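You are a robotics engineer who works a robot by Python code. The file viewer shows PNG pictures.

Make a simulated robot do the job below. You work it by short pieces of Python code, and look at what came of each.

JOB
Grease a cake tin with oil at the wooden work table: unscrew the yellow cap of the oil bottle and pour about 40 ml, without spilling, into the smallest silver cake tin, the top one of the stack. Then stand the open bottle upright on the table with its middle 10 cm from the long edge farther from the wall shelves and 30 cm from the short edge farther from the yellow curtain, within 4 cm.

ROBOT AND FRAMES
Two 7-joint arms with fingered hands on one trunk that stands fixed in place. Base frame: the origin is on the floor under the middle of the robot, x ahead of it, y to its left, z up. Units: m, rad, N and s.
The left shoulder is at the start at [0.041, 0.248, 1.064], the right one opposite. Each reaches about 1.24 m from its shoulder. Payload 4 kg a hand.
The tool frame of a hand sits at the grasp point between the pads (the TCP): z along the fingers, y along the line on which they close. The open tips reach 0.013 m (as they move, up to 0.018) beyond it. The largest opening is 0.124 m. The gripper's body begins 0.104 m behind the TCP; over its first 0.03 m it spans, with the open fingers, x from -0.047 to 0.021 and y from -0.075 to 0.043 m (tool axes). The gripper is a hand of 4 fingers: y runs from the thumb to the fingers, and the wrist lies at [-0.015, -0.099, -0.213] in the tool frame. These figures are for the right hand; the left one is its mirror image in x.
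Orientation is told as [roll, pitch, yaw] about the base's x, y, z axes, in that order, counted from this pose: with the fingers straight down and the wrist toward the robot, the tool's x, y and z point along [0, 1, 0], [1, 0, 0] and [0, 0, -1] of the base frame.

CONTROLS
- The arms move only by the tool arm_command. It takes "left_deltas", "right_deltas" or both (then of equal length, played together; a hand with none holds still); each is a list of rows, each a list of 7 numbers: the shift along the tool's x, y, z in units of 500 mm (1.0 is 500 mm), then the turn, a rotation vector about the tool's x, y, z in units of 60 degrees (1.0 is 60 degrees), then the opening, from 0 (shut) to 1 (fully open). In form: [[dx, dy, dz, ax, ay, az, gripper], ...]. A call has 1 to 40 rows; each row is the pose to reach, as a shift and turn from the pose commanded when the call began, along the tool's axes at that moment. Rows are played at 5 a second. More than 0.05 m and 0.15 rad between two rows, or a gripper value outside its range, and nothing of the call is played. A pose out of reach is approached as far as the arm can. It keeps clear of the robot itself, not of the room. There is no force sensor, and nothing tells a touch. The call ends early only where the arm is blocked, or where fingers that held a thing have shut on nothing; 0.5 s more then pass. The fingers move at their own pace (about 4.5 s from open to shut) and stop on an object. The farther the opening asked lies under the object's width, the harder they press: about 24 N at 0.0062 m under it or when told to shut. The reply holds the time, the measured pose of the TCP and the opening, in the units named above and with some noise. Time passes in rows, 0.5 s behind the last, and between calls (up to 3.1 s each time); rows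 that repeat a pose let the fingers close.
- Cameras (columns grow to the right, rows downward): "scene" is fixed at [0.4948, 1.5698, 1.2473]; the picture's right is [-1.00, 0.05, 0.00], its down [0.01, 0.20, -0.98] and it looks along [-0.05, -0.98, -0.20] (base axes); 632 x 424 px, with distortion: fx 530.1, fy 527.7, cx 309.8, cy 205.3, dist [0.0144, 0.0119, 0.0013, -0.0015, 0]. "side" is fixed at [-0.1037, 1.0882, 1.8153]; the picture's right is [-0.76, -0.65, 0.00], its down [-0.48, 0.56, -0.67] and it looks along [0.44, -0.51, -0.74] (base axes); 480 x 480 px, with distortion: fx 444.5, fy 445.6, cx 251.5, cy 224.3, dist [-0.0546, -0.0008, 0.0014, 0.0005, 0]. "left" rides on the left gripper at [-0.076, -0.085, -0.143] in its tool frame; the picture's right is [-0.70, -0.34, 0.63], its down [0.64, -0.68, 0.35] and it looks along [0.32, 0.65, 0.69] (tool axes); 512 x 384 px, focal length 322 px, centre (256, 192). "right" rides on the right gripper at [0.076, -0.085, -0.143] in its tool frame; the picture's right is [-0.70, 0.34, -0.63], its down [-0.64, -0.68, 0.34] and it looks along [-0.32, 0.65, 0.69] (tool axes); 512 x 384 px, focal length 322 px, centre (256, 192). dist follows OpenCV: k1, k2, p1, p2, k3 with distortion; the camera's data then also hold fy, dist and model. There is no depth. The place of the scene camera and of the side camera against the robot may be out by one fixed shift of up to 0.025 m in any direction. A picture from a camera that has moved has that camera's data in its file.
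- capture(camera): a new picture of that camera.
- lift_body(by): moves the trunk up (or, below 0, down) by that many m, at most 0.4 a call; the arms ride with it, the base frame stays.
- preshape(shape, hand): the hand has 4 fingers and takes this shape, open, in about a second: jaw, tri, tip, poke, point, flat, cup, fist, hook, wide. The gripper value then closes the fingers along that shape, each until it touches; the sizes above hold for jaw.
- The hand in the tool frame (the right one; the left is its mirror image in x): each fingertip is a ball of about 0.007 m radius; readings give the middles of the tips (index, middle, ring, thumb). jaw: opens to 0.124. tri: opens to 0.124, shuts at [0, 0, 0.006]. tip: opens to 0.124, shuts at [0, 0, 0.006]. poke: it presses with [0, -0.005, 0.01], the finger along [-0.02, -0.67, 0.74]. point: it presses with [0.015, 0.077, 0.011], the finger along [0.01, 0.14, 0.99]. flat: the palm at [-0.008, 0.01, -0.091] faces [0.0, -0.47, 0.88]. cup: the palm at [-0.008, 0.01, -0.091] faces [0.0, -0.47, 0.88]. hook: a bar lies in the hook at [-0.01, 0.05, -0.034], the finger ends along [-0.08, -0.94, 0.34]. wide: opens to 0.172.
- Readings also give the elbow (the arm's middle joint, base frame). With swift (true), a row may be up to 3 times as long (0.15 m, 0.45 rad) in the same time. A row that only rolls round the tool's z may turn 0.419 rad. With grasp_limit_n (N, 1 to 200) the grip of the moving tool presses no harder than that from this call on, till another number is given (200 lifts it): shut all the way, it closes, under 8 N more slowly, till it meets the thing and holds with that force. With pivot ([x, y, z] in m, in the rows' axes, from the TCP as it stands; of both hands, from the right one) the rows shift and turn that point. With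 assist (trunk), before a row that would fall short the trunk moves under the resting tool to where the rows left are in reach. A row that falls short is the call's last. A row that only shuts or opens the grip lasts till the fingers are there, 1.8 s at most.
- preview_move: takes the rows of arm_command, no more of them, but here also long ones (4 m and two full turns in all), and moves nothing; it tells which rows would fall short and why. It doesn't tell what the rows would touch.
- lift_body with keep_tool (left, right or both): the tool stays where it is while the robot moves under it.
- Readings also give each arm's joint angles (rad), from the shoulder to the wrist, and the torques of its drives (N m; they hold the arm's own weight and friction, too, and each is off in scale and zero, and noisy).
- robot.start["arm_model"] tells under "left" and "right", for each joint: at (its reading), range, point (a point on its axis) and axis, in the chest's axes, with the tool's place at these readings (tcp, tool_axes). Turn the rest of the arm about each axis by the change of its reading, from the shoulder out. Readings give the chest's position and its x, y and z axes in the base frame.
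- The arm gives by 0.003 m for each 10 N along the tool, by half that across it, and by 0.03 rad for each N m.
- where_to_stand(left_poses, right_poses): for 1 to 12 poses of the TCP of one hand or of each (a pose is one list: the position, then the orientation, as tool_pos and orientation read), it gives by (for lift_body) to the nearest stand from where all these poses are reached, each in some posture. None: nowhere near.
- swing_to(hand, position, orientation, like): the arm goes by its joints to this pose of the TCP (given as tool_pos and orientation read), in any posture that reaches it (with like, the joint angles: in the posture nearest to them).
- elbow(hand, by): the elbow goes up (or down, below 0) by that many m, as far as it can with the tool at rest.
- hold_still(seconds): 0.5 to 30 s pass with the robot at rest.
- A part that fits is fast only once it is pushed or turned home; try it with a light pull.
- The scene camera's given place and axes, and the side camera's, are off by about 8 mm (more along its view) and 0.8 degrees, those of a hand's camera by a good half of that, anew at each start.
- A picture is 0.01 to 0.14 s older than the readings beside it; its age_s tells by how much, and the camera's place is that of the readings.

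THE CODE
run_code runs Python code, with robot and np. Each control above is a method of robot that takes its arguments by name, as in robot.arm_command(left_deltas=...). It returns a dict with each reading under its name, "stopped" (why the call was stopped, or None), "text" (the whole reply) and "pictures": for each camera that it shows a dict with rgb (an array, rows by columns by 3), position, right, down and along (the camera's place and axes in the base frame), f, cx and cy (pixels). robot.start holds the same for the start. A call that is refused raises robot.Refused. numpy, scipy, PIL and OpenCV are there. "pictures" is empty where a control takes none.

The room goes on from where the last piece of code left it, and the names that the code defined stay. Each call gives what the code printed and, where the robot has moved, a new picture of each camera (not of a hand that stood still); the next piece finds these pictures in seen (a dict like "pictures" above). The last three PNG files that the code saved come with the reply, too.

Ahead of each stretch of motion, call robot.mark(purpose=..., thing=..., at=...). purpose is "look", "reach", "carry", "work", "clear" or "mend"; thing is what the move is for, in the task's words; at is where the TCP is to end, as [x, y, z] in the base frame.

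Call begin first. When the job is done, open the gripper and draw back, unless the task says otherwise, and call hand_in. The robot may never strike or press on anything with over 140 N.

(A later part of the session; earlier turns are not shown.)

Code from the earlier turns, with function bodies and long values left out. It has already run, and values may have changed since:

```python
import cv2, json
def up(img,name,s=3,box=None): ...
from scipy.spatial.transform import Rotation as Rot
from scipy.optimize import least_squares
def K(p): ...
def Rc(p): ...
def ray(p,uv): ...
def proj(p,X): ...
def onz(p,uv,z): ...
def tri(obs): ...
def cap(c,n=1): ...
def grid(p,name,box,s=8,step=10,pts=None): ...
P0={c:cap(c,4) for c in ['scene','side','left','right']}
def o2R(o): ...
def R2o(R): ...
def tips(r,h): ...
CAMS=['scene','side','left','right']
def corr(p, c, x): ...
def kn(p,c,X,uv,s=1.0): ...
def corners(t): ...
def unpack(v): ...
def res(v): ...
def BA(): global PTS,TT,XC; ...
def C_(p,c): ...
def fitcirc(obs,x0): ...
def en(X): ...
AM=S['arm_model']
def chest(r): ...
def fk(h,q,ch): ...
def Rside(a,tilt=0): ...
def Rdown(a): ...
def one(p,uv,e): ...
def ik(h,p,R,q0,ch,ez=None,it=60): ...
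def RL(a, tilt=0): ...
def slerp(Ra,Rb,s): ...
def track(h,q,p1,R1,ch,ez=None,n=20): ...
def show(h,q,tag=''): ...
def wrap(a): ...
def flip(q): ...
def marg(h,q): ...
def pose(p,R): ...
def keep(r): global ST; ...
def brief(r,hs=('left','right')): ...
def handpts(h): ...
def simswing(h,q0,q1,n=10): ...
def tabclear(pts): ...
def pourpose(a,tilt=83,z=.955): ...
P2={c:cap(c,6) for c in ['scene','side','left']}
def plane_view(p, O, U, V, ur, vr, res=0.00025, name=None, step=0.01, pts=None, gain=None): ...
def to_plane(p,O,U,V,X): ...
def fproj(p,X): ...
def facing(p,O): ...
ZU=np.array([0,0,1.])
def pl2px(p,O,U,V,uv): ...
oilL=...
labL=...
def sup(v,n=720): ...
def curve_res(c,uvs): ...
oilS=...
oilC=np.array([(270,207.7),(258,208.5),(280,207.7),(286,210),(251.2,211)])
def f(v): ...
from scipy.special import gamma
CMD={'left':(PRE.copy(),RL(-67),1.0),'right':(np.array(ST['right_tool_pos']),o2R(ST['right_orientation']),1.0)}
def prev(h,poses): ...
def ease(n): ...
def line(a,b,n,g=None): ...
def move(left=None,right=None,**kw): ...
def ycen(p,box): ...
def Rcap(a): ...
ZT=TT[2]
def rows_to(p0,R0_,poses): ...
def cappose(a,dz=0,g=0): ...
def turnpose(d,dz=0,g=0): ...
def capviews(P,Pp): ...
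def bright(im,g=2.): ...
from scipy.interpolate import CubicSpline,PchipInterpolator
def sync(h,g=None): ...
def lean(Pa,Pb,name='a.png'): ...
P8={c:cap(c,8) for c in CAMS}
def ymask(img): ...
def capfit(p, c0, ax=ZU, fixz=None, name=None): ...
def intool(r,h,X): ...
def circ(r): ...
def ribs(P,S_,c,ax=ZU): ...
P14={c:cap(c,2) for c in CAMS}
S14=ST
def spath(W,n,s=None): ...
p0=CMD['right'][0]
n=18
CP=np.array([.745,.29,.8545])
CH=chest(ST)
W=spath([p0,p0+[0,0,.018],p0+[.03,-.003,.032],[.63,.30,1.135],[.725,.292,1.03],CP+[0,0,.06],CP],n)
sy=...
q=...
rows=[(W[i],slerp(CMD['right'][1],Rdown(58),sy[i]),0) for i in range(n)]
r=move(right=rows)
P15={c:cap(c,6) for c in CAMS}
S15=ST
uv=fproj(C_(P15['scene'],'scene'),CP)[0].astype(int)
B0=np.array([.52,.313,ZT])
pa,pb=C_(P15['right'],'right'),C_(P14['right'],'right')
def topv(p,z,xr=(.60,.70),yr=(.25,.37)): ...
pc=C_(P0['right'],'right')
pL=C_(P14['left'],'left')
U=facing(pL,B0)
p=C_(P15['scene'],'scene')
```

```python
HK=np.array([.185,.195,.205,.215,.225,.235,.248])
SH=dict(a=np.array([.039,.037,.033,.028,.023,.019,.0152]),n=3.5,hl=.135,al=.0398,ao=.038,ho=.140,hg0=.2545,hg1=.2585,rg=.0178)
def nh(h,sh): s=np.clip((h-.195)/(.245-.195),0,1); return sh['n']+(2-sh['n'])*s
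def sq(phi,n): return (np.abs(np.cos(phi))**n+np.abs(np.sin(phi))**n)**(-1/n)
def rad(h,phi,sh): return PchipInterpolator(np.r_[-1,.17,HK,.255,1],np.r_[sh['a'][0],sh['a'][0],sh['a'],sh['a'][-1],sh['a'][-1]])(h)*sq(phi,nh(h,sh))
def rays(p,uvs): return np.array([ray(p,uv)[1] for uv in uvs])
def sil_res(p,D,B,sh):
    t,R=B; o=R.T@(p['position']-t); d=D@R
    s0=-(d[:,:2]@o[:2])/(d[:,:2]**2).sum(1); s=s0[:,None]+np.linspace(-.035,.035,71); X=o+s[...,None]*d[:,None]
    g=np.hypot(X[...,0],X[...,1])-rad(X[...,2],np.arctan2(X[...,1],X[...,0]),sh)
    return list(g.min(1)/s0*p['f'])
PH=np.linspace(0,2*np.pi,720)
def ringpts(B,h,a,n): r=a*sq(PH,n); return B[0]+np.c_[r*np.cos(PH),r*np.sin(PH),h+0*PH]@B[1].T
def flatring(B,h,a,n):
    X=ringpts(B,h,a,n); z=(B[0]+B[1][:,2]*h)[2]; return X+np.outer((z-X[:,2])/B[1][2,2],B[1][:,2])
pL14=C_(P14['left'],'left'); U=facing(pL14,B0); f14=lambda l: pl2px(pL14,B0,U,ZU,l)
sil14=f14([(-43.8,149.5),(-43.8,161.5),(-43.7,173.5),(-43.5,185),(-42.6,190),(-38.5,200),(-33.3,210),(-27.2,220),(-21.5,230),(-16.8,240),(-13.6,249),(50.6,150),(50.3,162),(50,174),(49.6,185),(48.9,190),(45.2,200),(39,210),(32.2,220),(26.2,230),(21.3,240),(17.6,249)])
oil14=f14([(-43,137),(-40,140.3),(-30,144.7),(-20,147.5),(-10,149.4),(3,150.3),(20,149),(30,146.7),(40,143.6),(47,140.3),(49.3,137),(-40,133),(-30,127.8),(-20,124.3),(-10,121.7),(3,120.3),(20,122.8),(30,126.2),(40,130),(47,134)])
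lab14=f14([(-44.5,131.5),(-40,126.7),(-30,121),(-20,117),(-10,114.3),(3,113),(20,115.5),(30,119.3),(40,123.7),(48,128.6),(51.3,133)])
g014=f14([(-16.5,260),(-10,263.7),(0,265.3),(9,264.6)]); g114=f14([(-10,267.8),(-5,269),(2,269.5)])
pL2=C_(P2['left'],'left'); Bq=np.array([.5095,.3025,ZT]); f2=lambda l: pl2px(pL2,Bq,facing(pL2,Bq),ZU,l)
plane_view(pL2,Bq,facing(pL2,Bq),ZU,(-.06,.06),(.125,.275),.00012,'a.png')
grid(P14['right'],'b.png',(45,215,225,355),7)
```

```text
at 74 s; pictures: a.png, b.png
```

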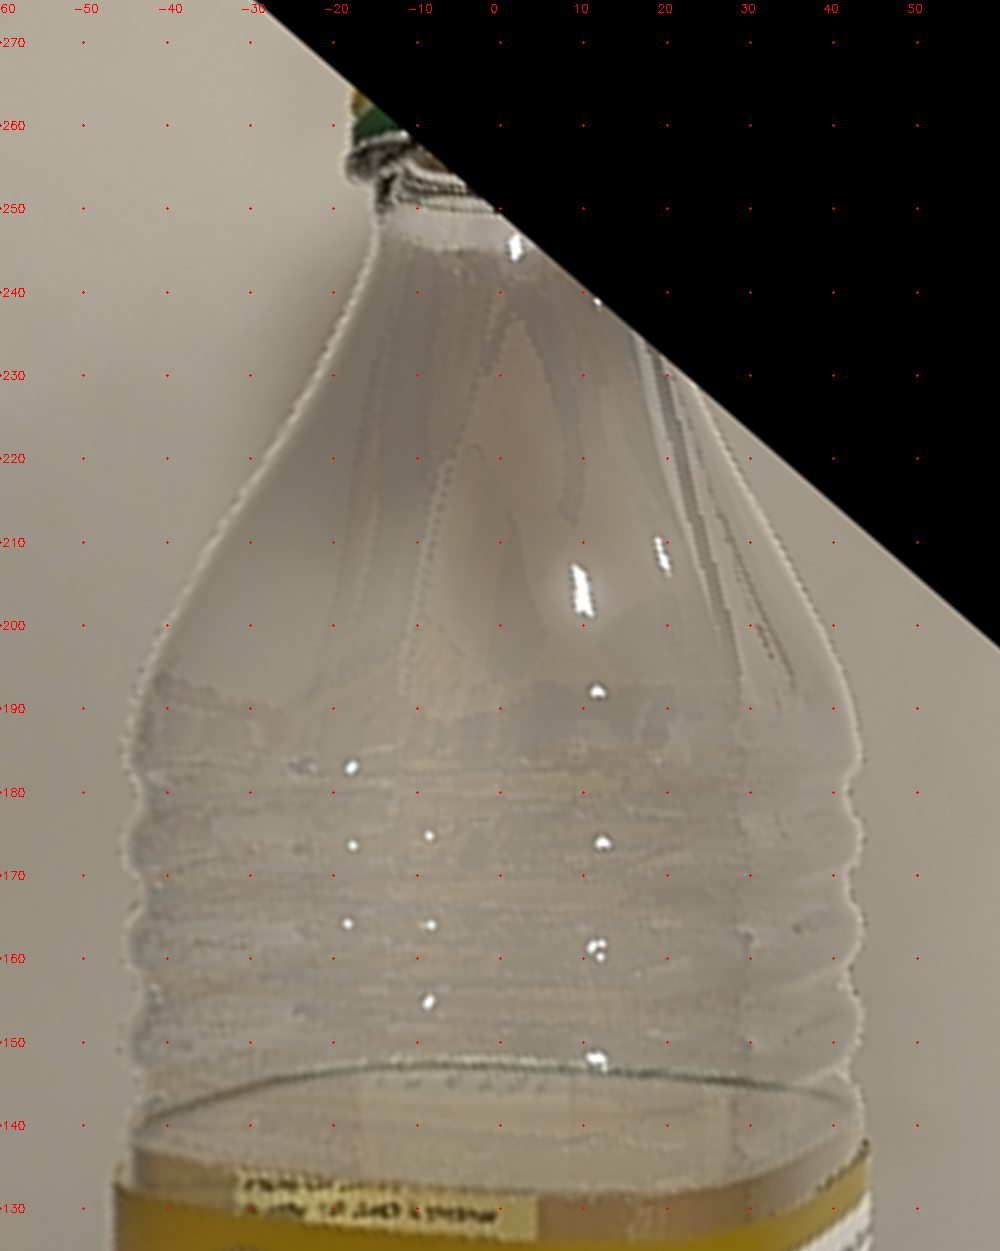

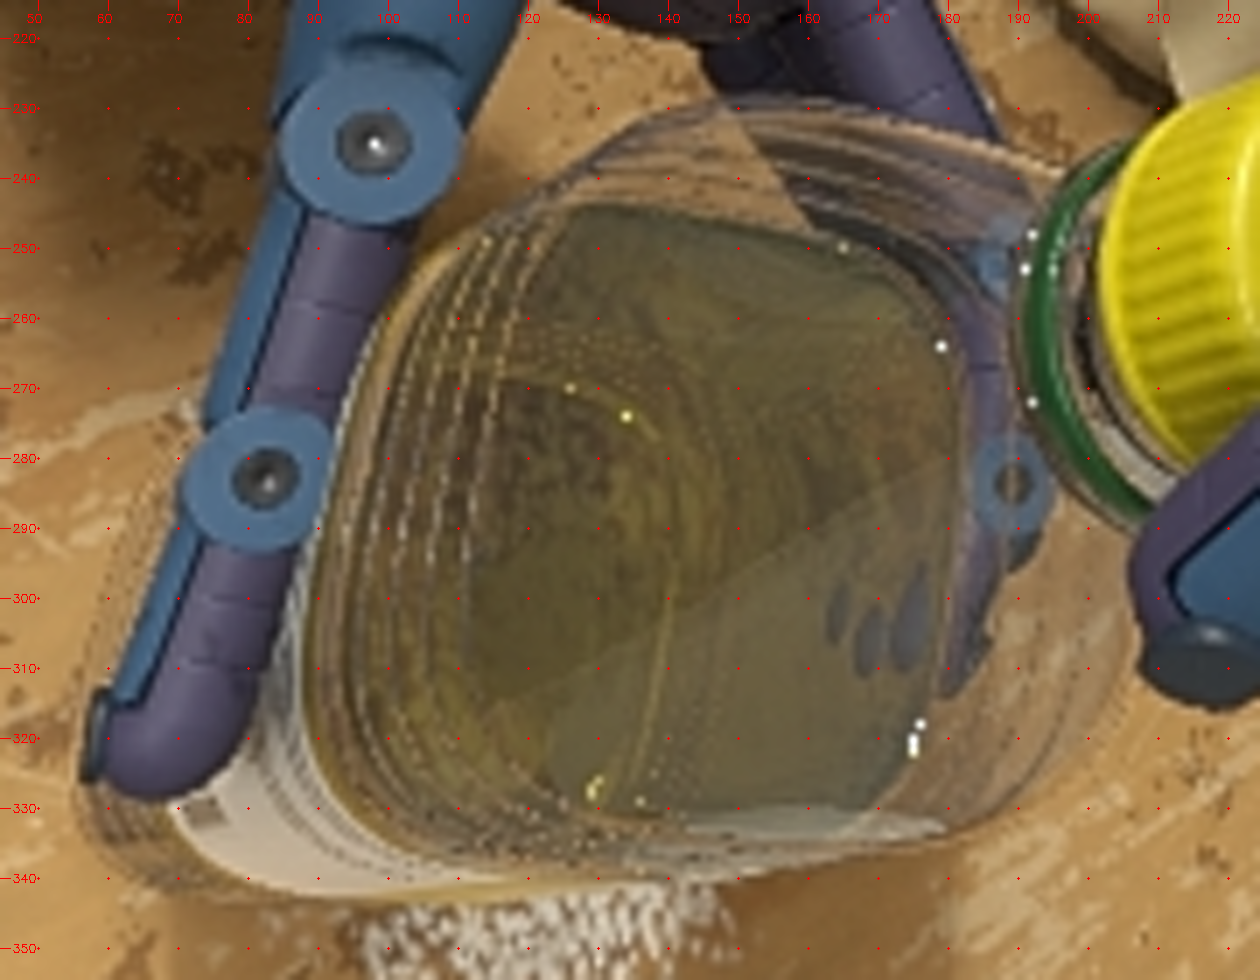

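```python
sil2=f2([(-44.7,150),(-45,162),(-45.3,174),(-45.3,186),(-44.8,190),(-40.8,200),(-35,210),(-28.8,220),(-22.8,230),(-17.7,240),(-15,248),(43.9,152),(43.7,163.5),(43.6,175),(43.4,186),(42.8,190),(39.6,200),(34.4,210),(28.8,220),(24.8,227)])
oilR=np.array([(130,243.7),(145,245),(160,247.7),(172,252.5),(180,261),(182.6,272),(181.5,290),(179,307),(174.5,323),(168,331),(160,334.5)])
labR=np.array([(88.7,305),(90,318),(95,329),(103,336),(115,339.7),(91,285),(95,270),(101,257.5)])
pS15=C_(P15['scene'],'scene'); silS=pl2px(pS15,B0,facing(pS15,B0),ZU,[(-38.7,150),(-38.3,185),(-30.5,210),(-19.5,230),(-12.7,270),(45,150),(44,185),(35.5,210),(25,230),(18,270)])
pR14=C_(P14['right'],'right'); pS2=C_(P2['scene'],'scene'); pD2=C_(P2['side'],'side')
D14=rays(pL14,sil14); D2=rays(pL2,sil2); DS=rays(pS15,silS)
def mkB(v): return (np.array(v[:3]),Rot.from_rotvec([v[3],v[4],0]).as_matrix()@Rot.from_euler('z',v[5]).as_matrix())
def unp(v):
    sh=dict(SH); sh['a']=v[:7]; sh['n'],sh['hl'],sh['al'],sh['ao'],sh['ho'],sh['hg0'],sh['hg1']=v[7:14]
    return sh,mkB([v[14],v[15],ZT,0,0,v[16]]),mkB([v[17],v[18],ZT+v[22],v[19],v[20],v[21]]),v[23:25],v[25]
def f(v):
    sh,B1,B2,dR,dS=unp(v); n=sh['n']; B3=(B2[0]+[dR[0],dR[1],0],B2[1]); B4=(B2[0]+[dS,0,0],B2[1])
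    r=sil_res(pL2,D2,B1,sh)+sil_res(pL14,D14,B2,sh)+sil_res(pS15,DS,B4,sh)
    o1=flatring(B1,sh['ho'],sh['ao'],n)
    r+=curve_res(fproj(pL2,o1),oilL)+curve_res(fproj(pD2,o1),oilS)+curve_res(fproj(pS2,o1),oilC)+curve_res(fproj(pL2,ringpts(B1,sh['hl'],sh['al'],n)),labL)
    r+=curve_res(fproj(pL14,flatring(B2,sh['ho'],sh['ao'],n)),oil14)+curve_res(fproj(pL14,ringpts(B2,sh['hl'],sh['al'],n)),lab14)
    r+=curve_res(fproj(pL14,ringpts(B2,sh['hg0'],sh['rg'],2)),g014)+curve_res(fproj(pL14,ringpts(B2,sh['hg1'],sh['rg'],2)),g114)
    r+=curve_res(fproj(pR14,flatring(B3,sh['ho'],sh['ao'],n)),oilR)+curve_res(fproj(pR14,ringpts(B3,sh['hl'],sh['al'],n)),labR)
    r+=list(dR/.002)+[dS/.003,v[22]/.0015]+list((B1[0][:2]-[.5108,.3042])/.003)
    return np.array(r)
v0=np.r_[SH['a'],3.5,.135,.0398,.038,.140,.2545,.2585,.5108,.3042,.28,.519,.311,0,0,.25,1e-4,1e-4,1e-4,1e-4]
sc=np.full(len(v0),.001); sc[7]=.1; sc[[16,19,20,21]]=.01
s=least_squares(lambda u:f(v0+u*sc),np.zeros(len(v0)),jac='3-point',diff_step=None); V=v0+s.x*sc
SH,B1,B14,dR,dS=unp(V); print(SH,B1[0],V[16],B14,dR,dS,np.sqrt(np.mean(s.fun**2)))
print('area',4*SH['ao']**2*gamma(1+1/SH['n'])**2/gamma(1+2/SH['n'])*1e4)
# interior voxels
def voxels(sh):
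    g=np.arange(-.0455,.046,.001); hs=np.arange(.0025,.2755,.001); xx,yy=np.meshgrid(g,g); rr=np.hypot(xx,yy); ph=np.arctan2(yy,xx); out=[]
    for h in hs:
        m=rr<rin(np.full(ph.shape,h),ph,sh); out.append(np.c_[xx[m],yy[m],np.full(m.sum(),h)])
    return np.vstack(out).astype(np.float32)
def rin(h,ph,sh):
    w=np.interp(h,[0,.008,.14,.143,.18,.185,.24,.25],[.007,.0015,.001,.0016,.0016,.001,.001,.002])
    return rad(h,ph,sh)-w
VOX=voxels(SH); V0=(VOX[:,2]<SH['ho']).sum()/1000; print('cap',len(VOX)/1000,'V0',V0)
RH=o2R(S14['left_orientation']); BT=(RH.T@(B14[0]-S14['left_tool_pos']),RH.T@B14[1]); print('bottle in tool',BT)
def spillvol(R):
    up_=R[2]; lip=ringpts((np.zeros(3),np.eye(3)),.2755,.013,2)@up_
    return (VOX@up_<lip.min()).sum()/1000
for t in range(66,84,2): R=RL(-45,t)@BT[1]; print(t,round(np.degrees(np.arccos(R[2,2])),1),round(V0-spillvol(R),1))
```

```text
{'a': array([0.0402, 0.0381, 0.0342, 0.0293, 0.0241, 0.0199, 0.0153]), 'n': np.float64(3.0382848299047254), 'hl': np.float64(0.13674793506273494), 'al': np.float64(0.040977529542869685), 'ao': np.float64(0.03909454945795348), 'ho': np.float64(0.14081767592528022), 'hg0': np.float64(0.25688419193793605), 'hg1': np.float64(0.2605825088992893), 'rg': 0.0178} [0.5094 0.3021 0.8374] 0.28831738088457587 (array([0.5152, 0.3102, 0.8369]), array([[ 0.9659, -0.2587,  0.0069],
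       [ 0.2586,  0.9659,  0.0099],
       [-0.0093, -0.0078,  0.9999]])) [0.0023 0.0001] 0.0006386473392117746 0.5595991783893325
area 54.144072242833204
cap 1172.58 V0 746.568
bottle in tool (array([ 0.1215,  0.0059, -0.0074]), array([[ 0.0072,  0.0083, -0.9999],
       [ 0.9903,  0.1389,  0.0083],
       [ 0.1389, -0.9903, -0.0072]]))
66 66.5 -368.1
68 68.5 -350.8
70 70.5 -329.1
72 72.5 -301.5
74 74.5 -266.0
76 76.5 -219.4
78 78.5 -155.9
80 80.5 -70.3
82 82.5 25.7
at 74 s; pictures: none, as the robot has not moved
```

```python
Q0={c:C_(P0[c],c) for c in CAMS}
rimI=fitcirc([(Q0['scene'],[(184.5,304),(200,289.3),(247,280),(299,299),(290,288),(192,315)]),(Q0['left'],[(308.6,300),(330,249.7),(378,233.3),(420,249.3),(451,312),(430,368.5),(386,383),(330,359)]),(Q0['side'],[(121.3,253),(140,225.5),(165,219.7),(196,245),(180,269.7),(152,278)])],[.6,.7,.9,.1])[0]
rimO=fitcirc([(Q0['scene'],[(176.3,304),(200,284),(250,276.5),(306,299),(230,324)]),(Q0['left'],[(300,298),(330,239),(378,223),(462,315),(440,375.5)]),(Q0['side'],[(116,253),(165,215),(200.5,244),(150,282)])],[.6,.7,.9,.1])[0]
flo=fitcirc([(Q0['scene'],[(245,309.7),(220,313),(270,312)]),(Q0['left'],[(333,295),(343,271),(361,256),(333,314),(350,349),(415,259),(385,250.5)]),(Q0['side'],[(145,242),(136,250),(165,236.3),(185,243),(191.5,253)])],[.6,.7,.85,.1])[0]
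print(rimI,rimO,flo); TIN=flo[:3].copy()
def cam_at(c,Pref,Sref,p,R):
    q=C_(Pref[c],c); R0_=o2R(Sref[c+'_orientation']); M=R@R0_.T; out=dict(q)
    out['position']=np.array(p)+M@(q['position']-Sref[c+'_tool_pos'])
    for k in('right','down','along'): out[k]=M@q[k]
    return out
def circle(c,n=60): a=np.linspace(0,2*np.pi,n); return np.c_[c[0]+c[3]*np.cos(a),c[1]+c[3]*np.sin(a),c[2]+0*a]
MT=BT[0]+BT[1][:,2]*.2755
AZ=-45; DIRP=RL(AZ)[:,1]
def pour(t,zm=.972,back=.03,a=AZ):
    R=RL(a,t); M=TIN-back*RL(a)[:,1]; M[2]=zm; return M-R@MT,R,0
hs=np.r_[np.arange(0,.276,.005)]; ph=np.linspace(0,2*np.pi,36)
SURF=np.vstack([np.c_[rad(h+0*ph,ph,SH)*np.cos(ph),rad(h+0*ph,ph,SH)*np.sin(ph),h+0*ph] for h in hs])
HANDL=np.array([[x,y,z] for x in(-.024,.01,.047) for y,z in((.056,.008),(.066,-.02),(.075,-.055),(.055,-.10),(.03,-.145))])
def clear(p,R):
    out=[]
    for X in(p+(BT[0]+SURF@BT[1].T)@R.T,p+HANDL@R.T):
        rr=np.linalg.norm(X[:,:2]-rimO[:2],axis=1); out+=[X[:,2].min()-ZT,np.hypot(np.maximum(0,np.abs(rr-.105)-.007),np.maximum(0,X[:,2]-rimO[2])).min()]
    return np.round(out,3)
for t,zm,b in((45,1.06,.08),(60,1.02,.05),(70,.992,.035),(76,.978,.03),(80,.972,.03),(84,.972,.03)): p,R,_=pour(t,zm,b); print(t,np.round(p,3),clear(p,R))
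im=P8['right']['rgb'].copy(); 
for (p,a),col in zip((([.72,.47,1.10],55),([.74,.55,1.08],55),([.72,.55,1.12],50)),((255,0,0),(0,255,0),(0,255,255))):
    pc=cam_at('right',P15,S15,p,Rdown(a)); pp,R,_=pour(82)
    for u,v in fproj(pc,np.vstack([circle(rimI),circle(flo),pp+(BT[0]+np.outer(hs,BT[1][:,2]))@R.T])): cv2.circle(im,(int(u),int(v)),1,col,-1)
up(im,'a.png',2)
```

```text
[0.5487 0.6855 0.9057 0.097 ] [0.5492 0.6857 0.9093 0.1094] [0.5493 0.6861 0.8521 0.083 ]
45 [0.418 0.542 0.957] [-0.     0.044  0.033  0.023]
60 [0.423 0.547 0.95 ] [0.011 0.025 0.024 0.022]
70 [0.427 0.55  0.947] [0.024 0.011 0.023 0.025]
76 [0.428 0.551 0.949] [0.036 0.006 0.027 0.03 ]
80 [0.426 0.55  0.953] [0.048 0.007 0.034 0.036]
84 [0.426 0.549 0.964] [0.067 0.014 0.047 0.041]
at 74 s; pictures: a.png
```

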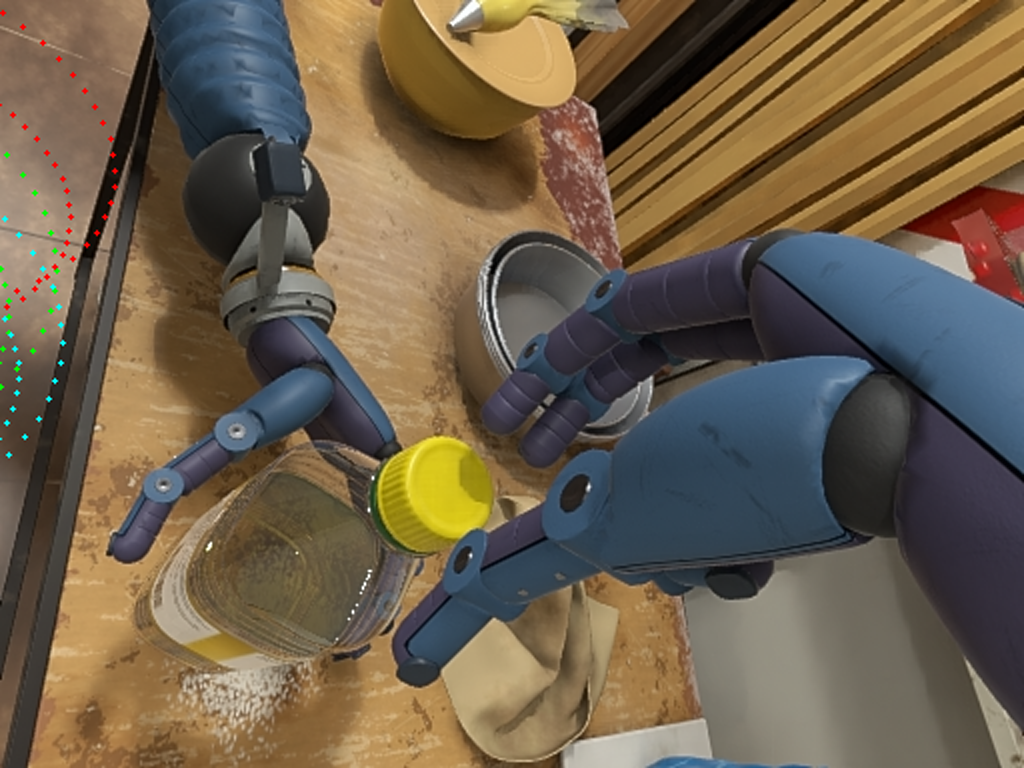

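```python
CH=chest(ST); q0=np.array(ST['right_joint angles'])
def aim(p,a,uv=(135,150)):
    R=Rdown(a)
    for i in range(30):
        pc=cam_at('right',P15,S15,p,R); o,d=ray(pc,uv); w=TIN+[0,0,.04]-o; w/=np.linalg.norm(w); R=Rot.from_rotvec(np.cross(d,w)).as_matrix()@R
    return R
im=P8['right']['rgb'].copy()
for (p,a),col in zip((([.67,.52,1.08],55),([.66,.58,1.08],45),([.68,.46,1.08],55)),((255,0,0),(0,255,0),(0,255,255))):
    R=aim(p,a); pc=cam_at('right',P15,S15,p,R); pp,Rp,_=pour(82,.982,.04)
    for u,v in fproj(pc,np.vstack([circle(rimI),circle(flo),pp+(BT[0]+np.outer(hs,BT[1][:,2]))@Rp.T])): cv2.circle(im,(int(u),int(v)),1,col,-1)
    q,e,m=track('right',q0,p,R,CH); show('right',q,'%.2f'%m); print('  cam',pc['position'],np.degrees(R2o(R)))
    prev('right',[(CMD['right'][0]+[0,0,.04],CMD['right'][1],.5),(p,R,.5)])
up(im,'a.png',2)
```

```text
-0.39 [ 1.56 -0.6  -1.38  0.31 -1.28  1.3  -3.4 ] tcp [0.67 0.52 1.08] elb [0.419 0.078 1.271] en [ 0.159 -0.153] wr [0.744 0.433 1.286]
  cam [0.6419 0.4663 1.2573] [22.9669 10.9778 72.6812]
right hand would fall short: row 2 (row 2: joint 7 at its end (1 is at the shoulder); short by 0.171 m and 0.279 rad; no clear posture reaches the last pose from here; it does with the tool turned by [0.454, -0.175, -0.192] rad about the base axes; with assist the robot looks for a place from which the rows are in reach)
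right fingertips at the last pose, as now bent (base frame): [[0.667, 0.548, 1.076], [0.682, 0.541, 1.071], [0.721, 0.511, 1.147], [0.658, 0.5, 1.08]]
-0.34 [ 1.42 -0.75 -0.76  0.27 -2.25  1.59 -3.07] tcp [0.61  0.514 1.038] elb [0.376 0.125 1.24 ] en [ 0.224 -0.15 ] wr [0.685 0.494 1.26 ]
  cam [0.6467 0.5906 1.2666] [20.9211 30.7303 63.3019]
right hand would fall short: row 2 (row 2: joint 2, 7 at its end (1 is at the shoulder); short by 0.148 m and 0.279 rad; no clear posture reaches the last pose from here; with assist the robot looks for a place from which the rows are in reach)
right fingertips at the last pose, as now bent (base frame): [[0.66, 0.605, 1.068], [0.673, 0.594, 1.064], [0.717, 0.584, 1.143], [0.645, 0.562, 1.088]]
-0.28 [ 1.47 -0.28 -1.37  0.83 -1.27  1.12 -3.28] tcp [0.68 0.46 1.08] elb [ 0.5   -0.07   1.228] en [-0.002 -0.2  ] wr [0.754 0.337 1.267]
  cam [0.6515 0.3745 1.2443] [25.8055  0.8036 73.3623]
right hand would fall short: row 2 (row 2: joint 7 at its end (1 is at the shoulder); short by 0.159 m and 0.314 rad; another posture of the arm reaches the last pose; with assist the robot looks for a place from which the rows are in reach)
right fingertips at the last pose, as now bent (base frame): [[0.677, 0.489, 1.081], [0.692, 0.482, 1.074], [0.731, 0.44, 1.144], [0.668, 0.44, 1.075]]
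at 74 s; pictures: scene, side, a.png
```

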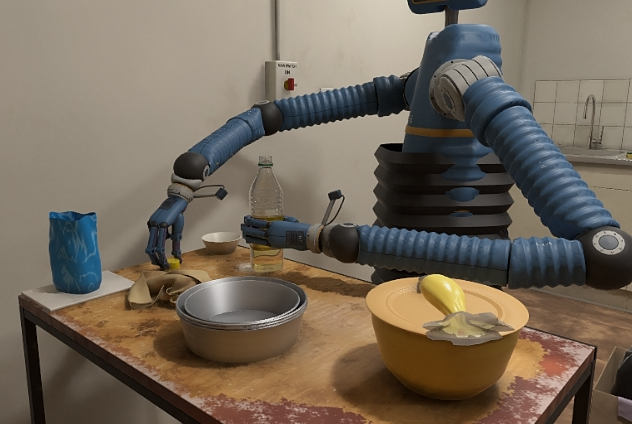

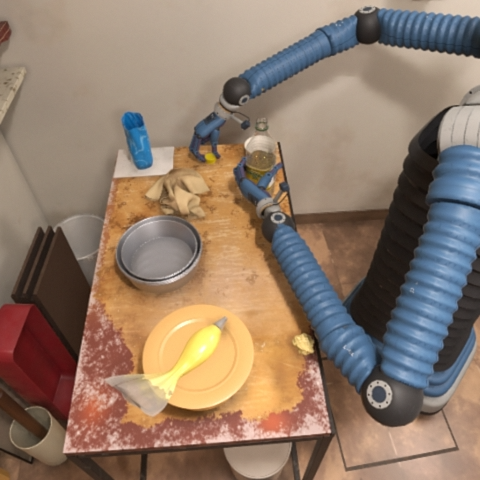

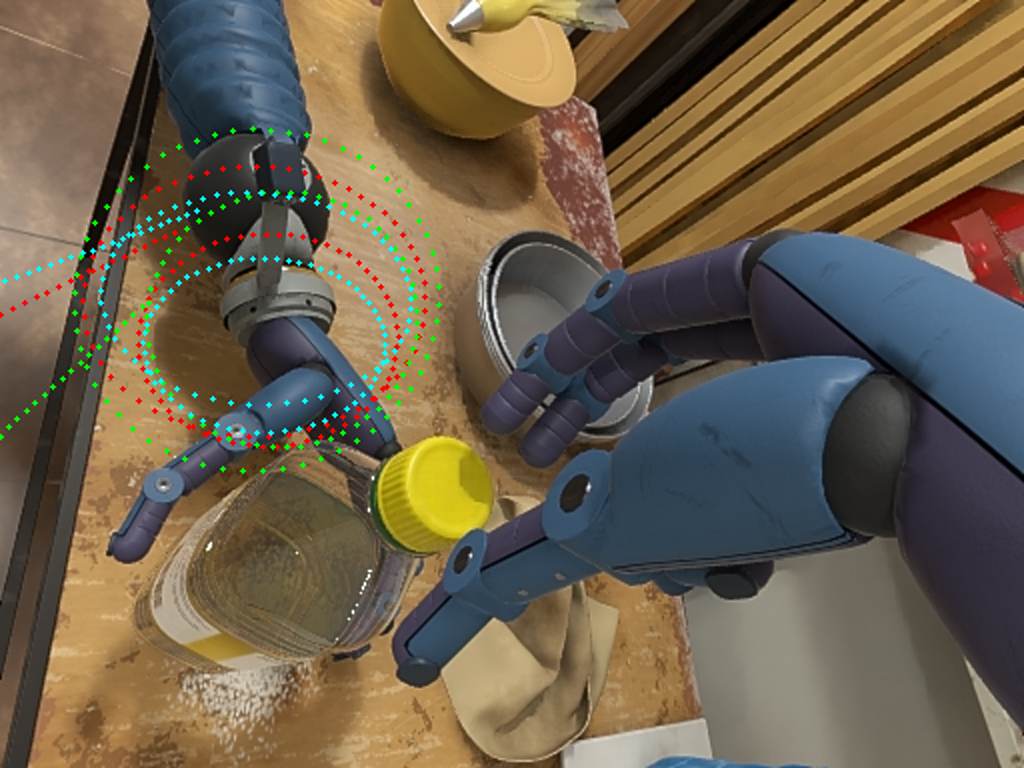

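```python
rgR=np.array(AM['right']['range'])
def f(q):
    t,R,pts,_=fk('right',q,CH); pc=cam_at('right',P15,S15,t,R); uv=fproj(pc,TIN+[0,0,.04])[0]
    H=np.vstack([t+handpts('right')@R.T,pts[5]])
    r=list((q-q0)*.5)+list(np.maximum(0,.25-np.minimum(q-rgR[:,0],rgR[:,1]-q))*30)+list((uv-[135,130])/25)
    r+=list(np.maximum(0,.64-H[:,0])*100)+list(np.maximum(0,H[:,0]-.8)*100)+list(np.maximum(0,1.06-H[:,2])*100)+[max(0,.65-q[3])*20,max(0,.4-q[5])*20,(np.linalg.norm(pc['position']-TIN)-.35)*12]
    return np.array(r)
s=least_squares(f,q0); show('right',s.x); tW,RW,_,_=fk('right',s.x,CH); RW=Rot.from_matrix(RW).as_matrix()
pc=cam_at('right',P15,S15,tW,RW); print(pc['position'],np.degrees(R2o(RW)),RW)
im=P8['right']['rgb'].copy()
for u,v in fproj(pc,np.vstack([circle(rimI),circle(flo),pp+(BT[0]+np.outer(hs,BT[1][:,2]))@Rp.T])): cv2.circle(im,(int(u),int(v)),1,(255,0,0),-1)
up(im,'a.png',2)
prev('right',[(CMD['right'][0]+[0,0,.04],CMD['right'][1],.5),(tW,RW,.5)])
```

```text
[ 1.47 -0.16 -1.37  0.98 -1.32  1.18 -2.76] tcp [0.675 0.406 1.091] elb [ 0.517 -0.129  1.223] en [-0.057 -0.23 ] wr [0.759 0.283 1.274]
[0.6717 0.3523 1.2708] [36.8745 15.5253 55.115 ] [[-0.5643  0.5511 -0.6147]
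 [ 0.5893  0.7904  0.1676]
 [ 0.5782 -0.2677 -0.7708]]
every row is in reach
right fingertips at the last pose, as now bent (base frame): [[0.68, 0.434, 1.087], [0.689, 0.422, 1.078], [0.733, 0.375, 1.142], [0.655, 0.391, 1.093]]
at 74 s; pictures: scene, side, a.png
```

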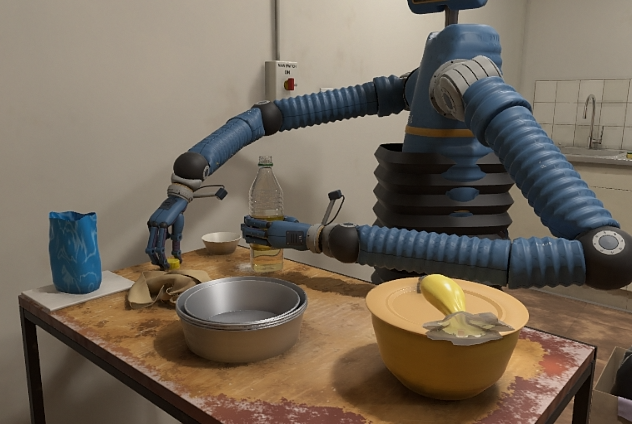

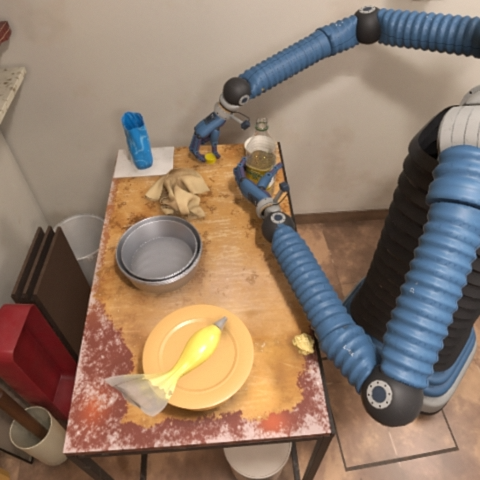

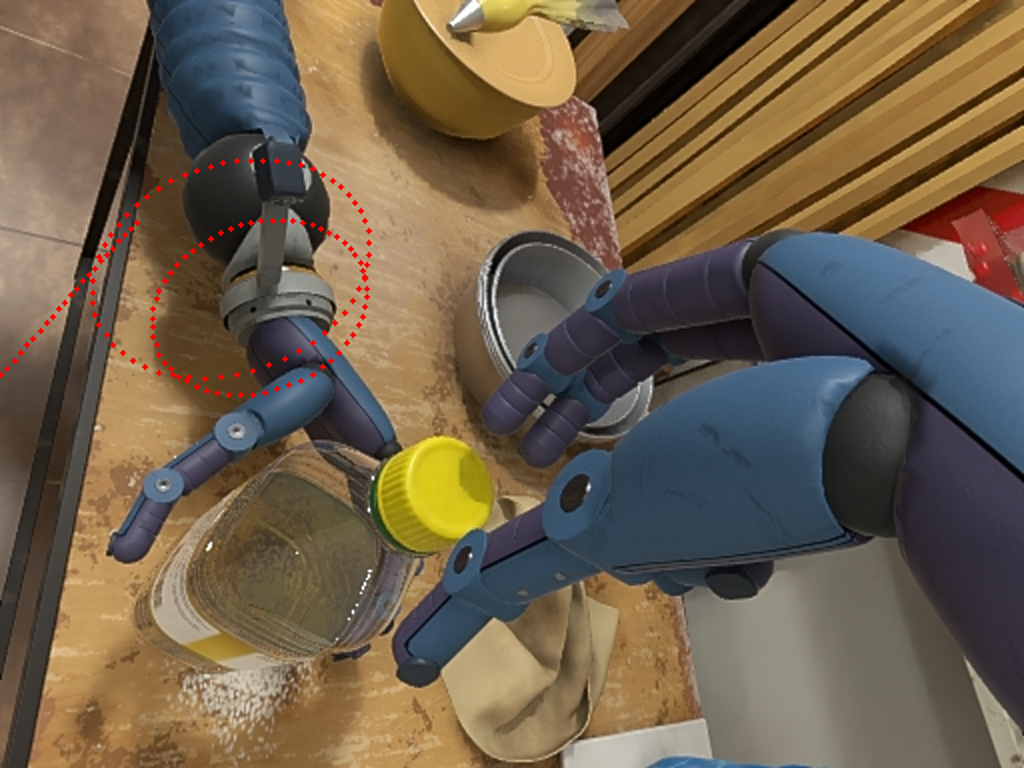

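```python
robot.mark(purpose='clear',thing='yellow cap',at=[float(x) for x in tW])
p0,R_=CMD['right'][0],CMD['right'][1]
n=13; W=spath([p0,p0+[0,0,.035],p0+[-.02,.035,.13],tW],n); sy=np.clip(ease(n)*1.2-.2,0,1)
rows=[(p0,R_,.47)]+[(W[i],slerp(R_,RW,sy[i]),.47 if i<2 else .55) for i in range(n)]
pv=prev('right',rows)
if pv['text'].startswith('every'):
    r=move(right=rows[:1]); print(r['right_gripper_width'],r['right_fingertips'])
    if r['right_gripper_width']>.042:
        r=move(right=rows[1:]); brief(r)
    P16={c:cap(c,8) for c in CAMS}; S16=ST
    pc=C_(P16['right'],'right')
    grid(pc,'a.png',(0,40,260,240),5,step=20,pts=fproj(pc,np.vstack([circle(rimI),circle(flo)])))
    grid(P16['side'],'b.png',(180,110,300,200),8)
```

```text
every row is in reach
right fingertips at the last pose, as now bent (base frame): [[0.68, 0.434, 1.087], [0.689, 0.422, 1.078], [0.733, 0.375, 1.142], [0.655, 0.391, 1.093]]
right pos err mm [1.2 0.8 1.2] rot err deg [ 0.01 -0.21  0.16]
0.0589 [[0.0093, 0.0355, 0.0046], [-0.0092, 0.0359, 0.0034], [-0.0238, -0.0094, -0.0672], [0.0003, -0.0362, 0.0056]]
right pos err mm [-0.9  1.4  1.7] rot err deg [ 0.22 -0.19  0.24]
t 78.4 stopped None chest [-0.0252, 0.0064, 1.2723]
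left [0.5132, 0.3005, 0.9579] [-1.573, -0.006, 0.398] w 0.0872 elb [-0.1011, 0.6613, 0.9724] [ 0.94  -0.109] 
   q [-0.461, 0.906, 0.03, 2.239, 2.393, -0.033, -0.033] tau [8.67, 17.46, 13.9, 11.07, -0.35, -0.18, -0.84]
right [0.6737, 0.4077, 1.0931] [0.643, 0.266, 0.966] w 0.0676 elb [0.5218, -0.1434, 1.2542] [-0.07  -0.236] 
   q [1.531, -0.134, -1.468, 1.012, -1.208, 1.112, -2.765] tau [58.52, -2.52, 11.26, 1.77, 0.27, 0.05, -0.16]
at 78 s; pictures: scene, right, side, a.png, b.png
```

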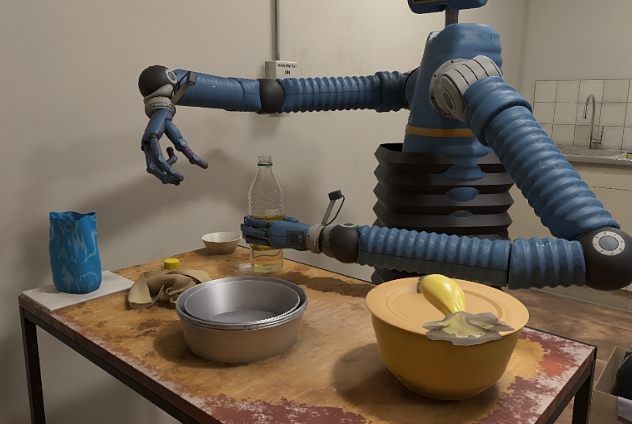

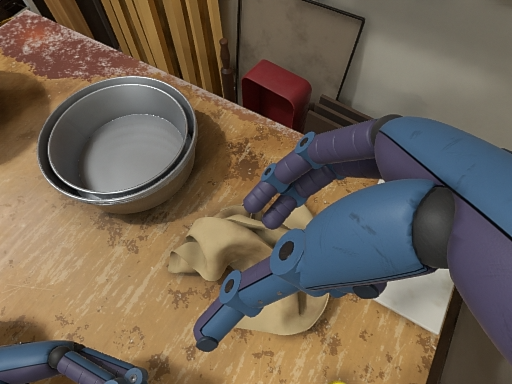

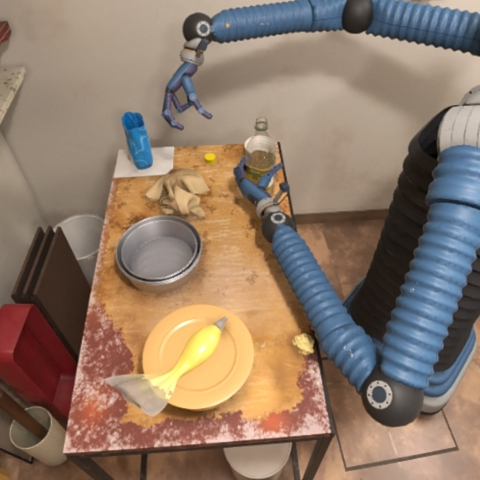

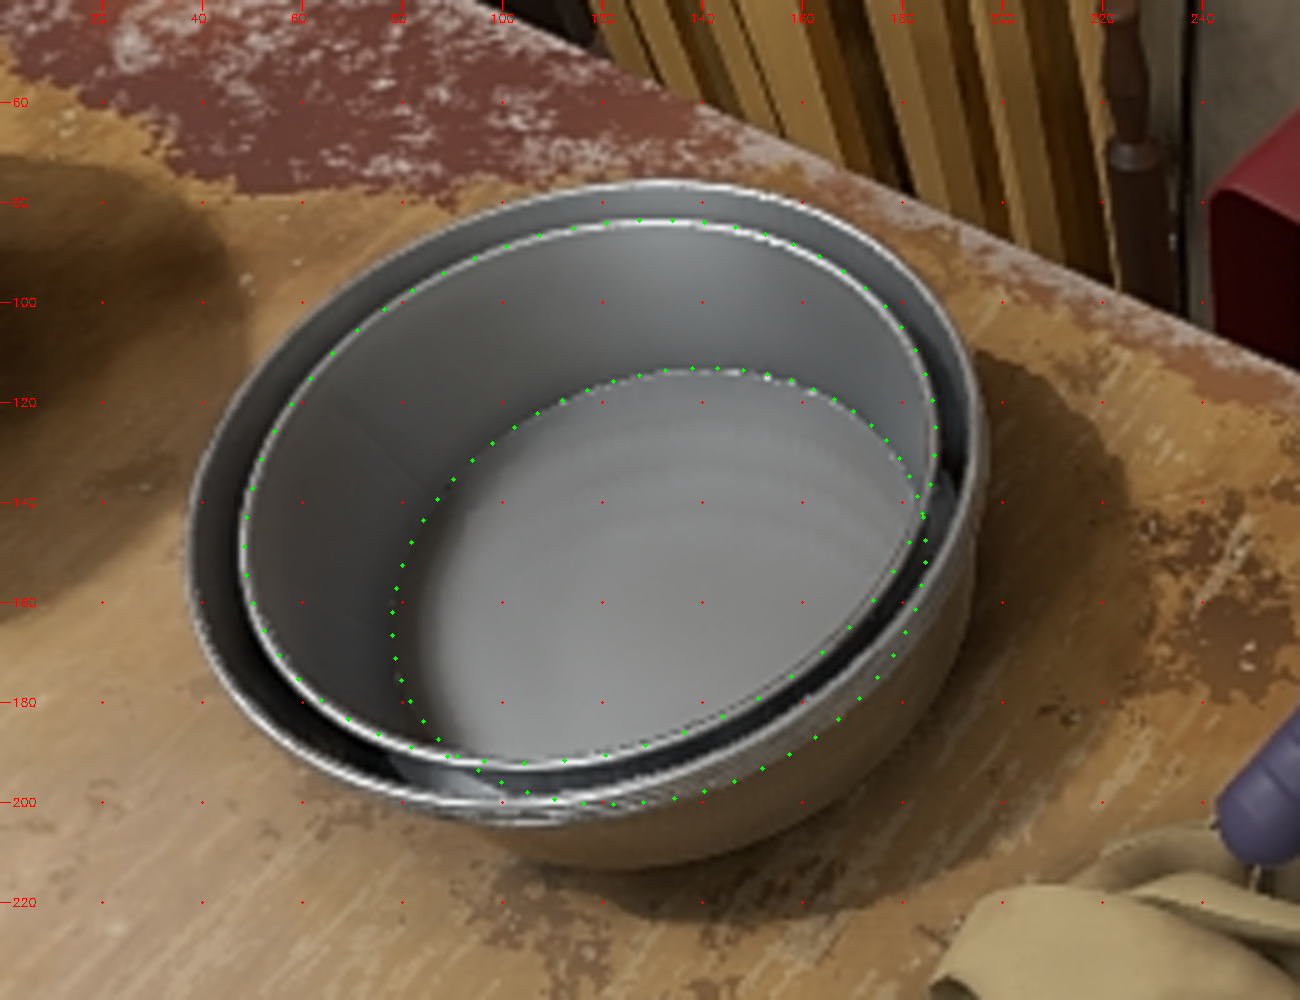

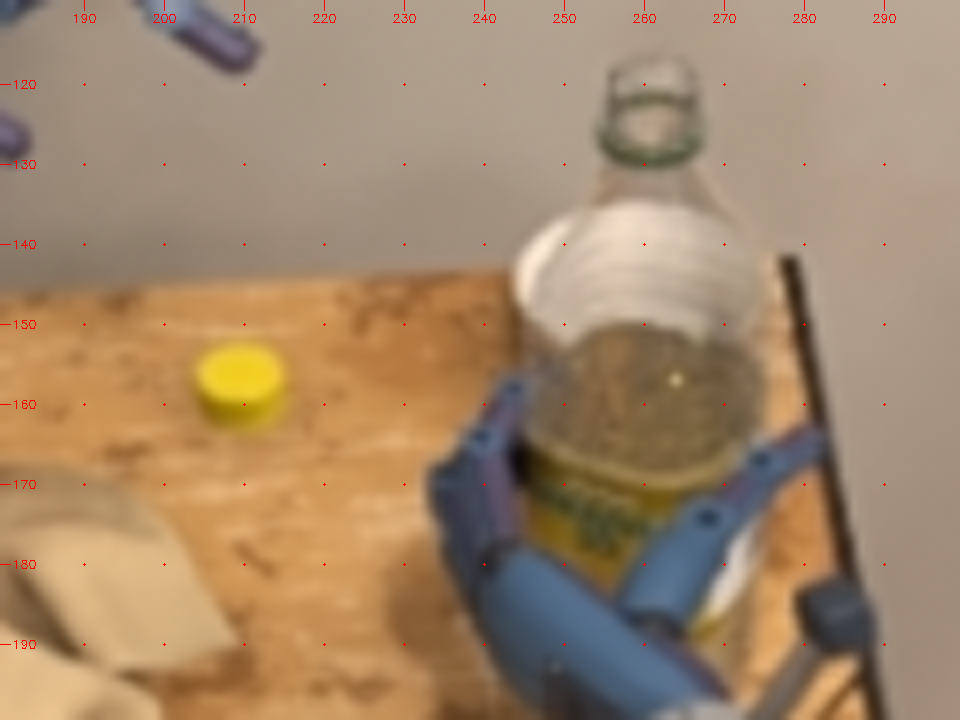

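```python
CH=chest(ST); pG=CMD['left'][0].copy()
PP=pour(82,.98,.04)[0]; print(PP)
LIFT=(pG+[-.006,.015,.028],RL(-67),0)
def carry(n=28,tend=72):
    s=ease(n); W=PchipInterpolator([0,.35,.7,1],[LIFT[0],[.462,.435,1.0],[.428,.52,.99],PP+[0,0,.004]])(s)
    az=PchipInterpolator([0,.35,.7,1],[-67,-58,-48,-45])(s); tl=PchipInterpolator([0,.35,.7,1],[0,12,42,tend])(s)
    return [(W[i],RL(az[i],tl[i]),0) for i in range(n)]
rowsA=line(CMD['left'],LIFT,4); rowsB=carry()
q=np.array(ST['left_joint angles'])
for p,R,g in (rowsA+rowsB)[1::2]:
    q,e,m=track('left',q,p,R,CH,None,4); show('left',q,str(clear(p,R))+' %.3f'%tabclear(fk('left',q,CH)[2]))
prev('left',rowsA+rowsB+[(PP,RL(-45,t),0) for t in(78,84,88)])
up(P16['left']['rgb'],'a.png',2.5)
```

```text
[0.419  0.5425 0.9666]
[0.014 0.216 0.089 0.132] 0.073 [-0.48  0.93  0.06  2.24  2.41 -0.03 -0.01] tcp [0.509 0.307 0.973] elb [-0.101  0.669  0.983] en [ 0.945 -0.103] wr [0.335 0.465 0.958]
[0.028 0.208 0.103 0.129] 0.087 [-0.5   0.96  0.1   2.26  2.43 -0.03  0.  ] tcp [0.506 0.315 0.987] elb [-0.103  0.677  0.996] en [ 0.952 -0.1  ] wr [0.332 0.472 0.972]
[0.029 0.203 0.103 0.125] 0.088 [-0.52  0.95  0.12  2.26  2.43 -0.03  0.  ] tcp [0.504 0.32  0.988] elb [-0.109  0.676  0.998] en [ 0.956 -0.104] wr [0.329 0.477 0.973]
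[0.031 0.188 0.105 0.115] 0.092 [-0.57  0.95  0.18  2.27  2.44 -0.04  0.01] tcp [0.499 0.336 0.991] elb [-0.122  0.676  1.004] en [ 0.966 -0.113] wr [0.32  0.489 0.977]
[0.033 0.167 0.107 0.102] 0.098 [-0.65  0.95  0.26  2.27  2.46 -0.05  0.04] tcp [0.49  0.359 0.994] elb [-0.141  0.678  1.018] en [ 0.98  -0.125] wr [0.307 0.508 0.983]
[0.034 0.144 0.106 0.092] 0.106 [-0.75  0.96  0.36  2.28  2.49 -0.05  0.07] tcp [0.48  0.388 0.997] elb [-0.162  0.683  1.039] en [ 0.998 -0.137] wr [0.291 0.529 0.991]
[0.034 0.123 0.104 0.079] 0.115 [-0.86  0.97  0.47  2.28  2.54 -0.04  0.12] tcp [0.469 0.418 1.   ] elb [-0.182  0.689  1.067] en [ 1.016 -0.147] wr [0.274 0.551 1.001]
[0.033 0.104 0.098 0.067] 0.125 [-0.99  0.99  0.58  2.29  2.59 -0.03  0.19] tcp [0.457 0.448 1.   ] elb [-0.199  0.696  1.102] en [ 1.033 -0.154] wr [0.257 0.571 1.01 ]
[0.03  0.09  0.088 0.055] 0.137 [-1.17  1.03  0.71  2.29  2.68 -0.    0.28] tcp [0.445 0.478 0.998] elb [-0.209  0.707  1.151] en [ 1.049 -0.153] wr [0.24  0.591 1.022]
[0.029 0.08  0.076 0.05 ] 0.150 [-1.37  1.07  0.86  2.29  2.79  0.01  0.39] tcp [0.434 0.505 0.994] elb [-0.209  0.718  1.207] en [ 1.056 -0.145] wr [0.227 0.609 1.035]
[0.031 0.073 0.067 0.047] 0.161 [-1.57  1.1   1.01  2.28  2.9  -0.01  0.49] tcp [0.428 0.521 0.99 ] elb [-0.198  0.728  1.255] en [ 1.055 -0.13 ] wr [0.223 0.623 1.046]
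[0.035 0.064 0.06  0.039] 0.168 [-1.76  1.13  1.15  2.26  2.98 -0.05  0.59] tcp [0.424 0.531 0.985] elb [-0.181  0.735  1.295] en [ 1.048 -0.113] wr [0.224 0.636 1.053]
[0.04  0.054 0.054 0.035] 0.172 [-1.92  1.15  1.27  2.24  3.04 -0.1   0.68] tcp [0.421 0.538 0.98 ] elb [-0.162  0.739  1.325] en [ 1.038 -0.097] wr [0.227 0.647 1.058]
[0.045 0.045 0.05  0.037] 0.174 [-2.05  1.17  1.37  2.23  3.07 -0.15  0.77] tcp [0.419 0.541 0.975] elb [-0.146  0.742  1.346] en [ 1.028 -0.083] wr [0.231 0.655 1.06 ]
[0.049 0.038 0.048 0.038] 0.175 [-2.13  1.18  1.44  2.21  3.09 -0.18  0.83] tcp [0.419 0.542 0.972] elb [-0.134  0.744  1.358] en [ 1.021 -0.074] wr [0.235 0.66  1.06 ]
[0.051 0.035 0.047 0.039] 0.175 [-2.16  1.18  1.46  2.21  3.09 -0.2   0.85] tcp [0.419 0.542 0.971] elb [-0.129  0.744  1.362] en [ 1.018 -0.07 ] wr [0.237 0.662 1.06 ]
every row is in reach
left fingertips at the last pose, as now bent (base frame): [[0.43, 0.545, 0.918], [0.418, 0.534, 0.917], [0.404, 0.525, 0.915], [0.422, 0.536, 1.012]]
at 78 s; pictures: scene, side, a.png
```

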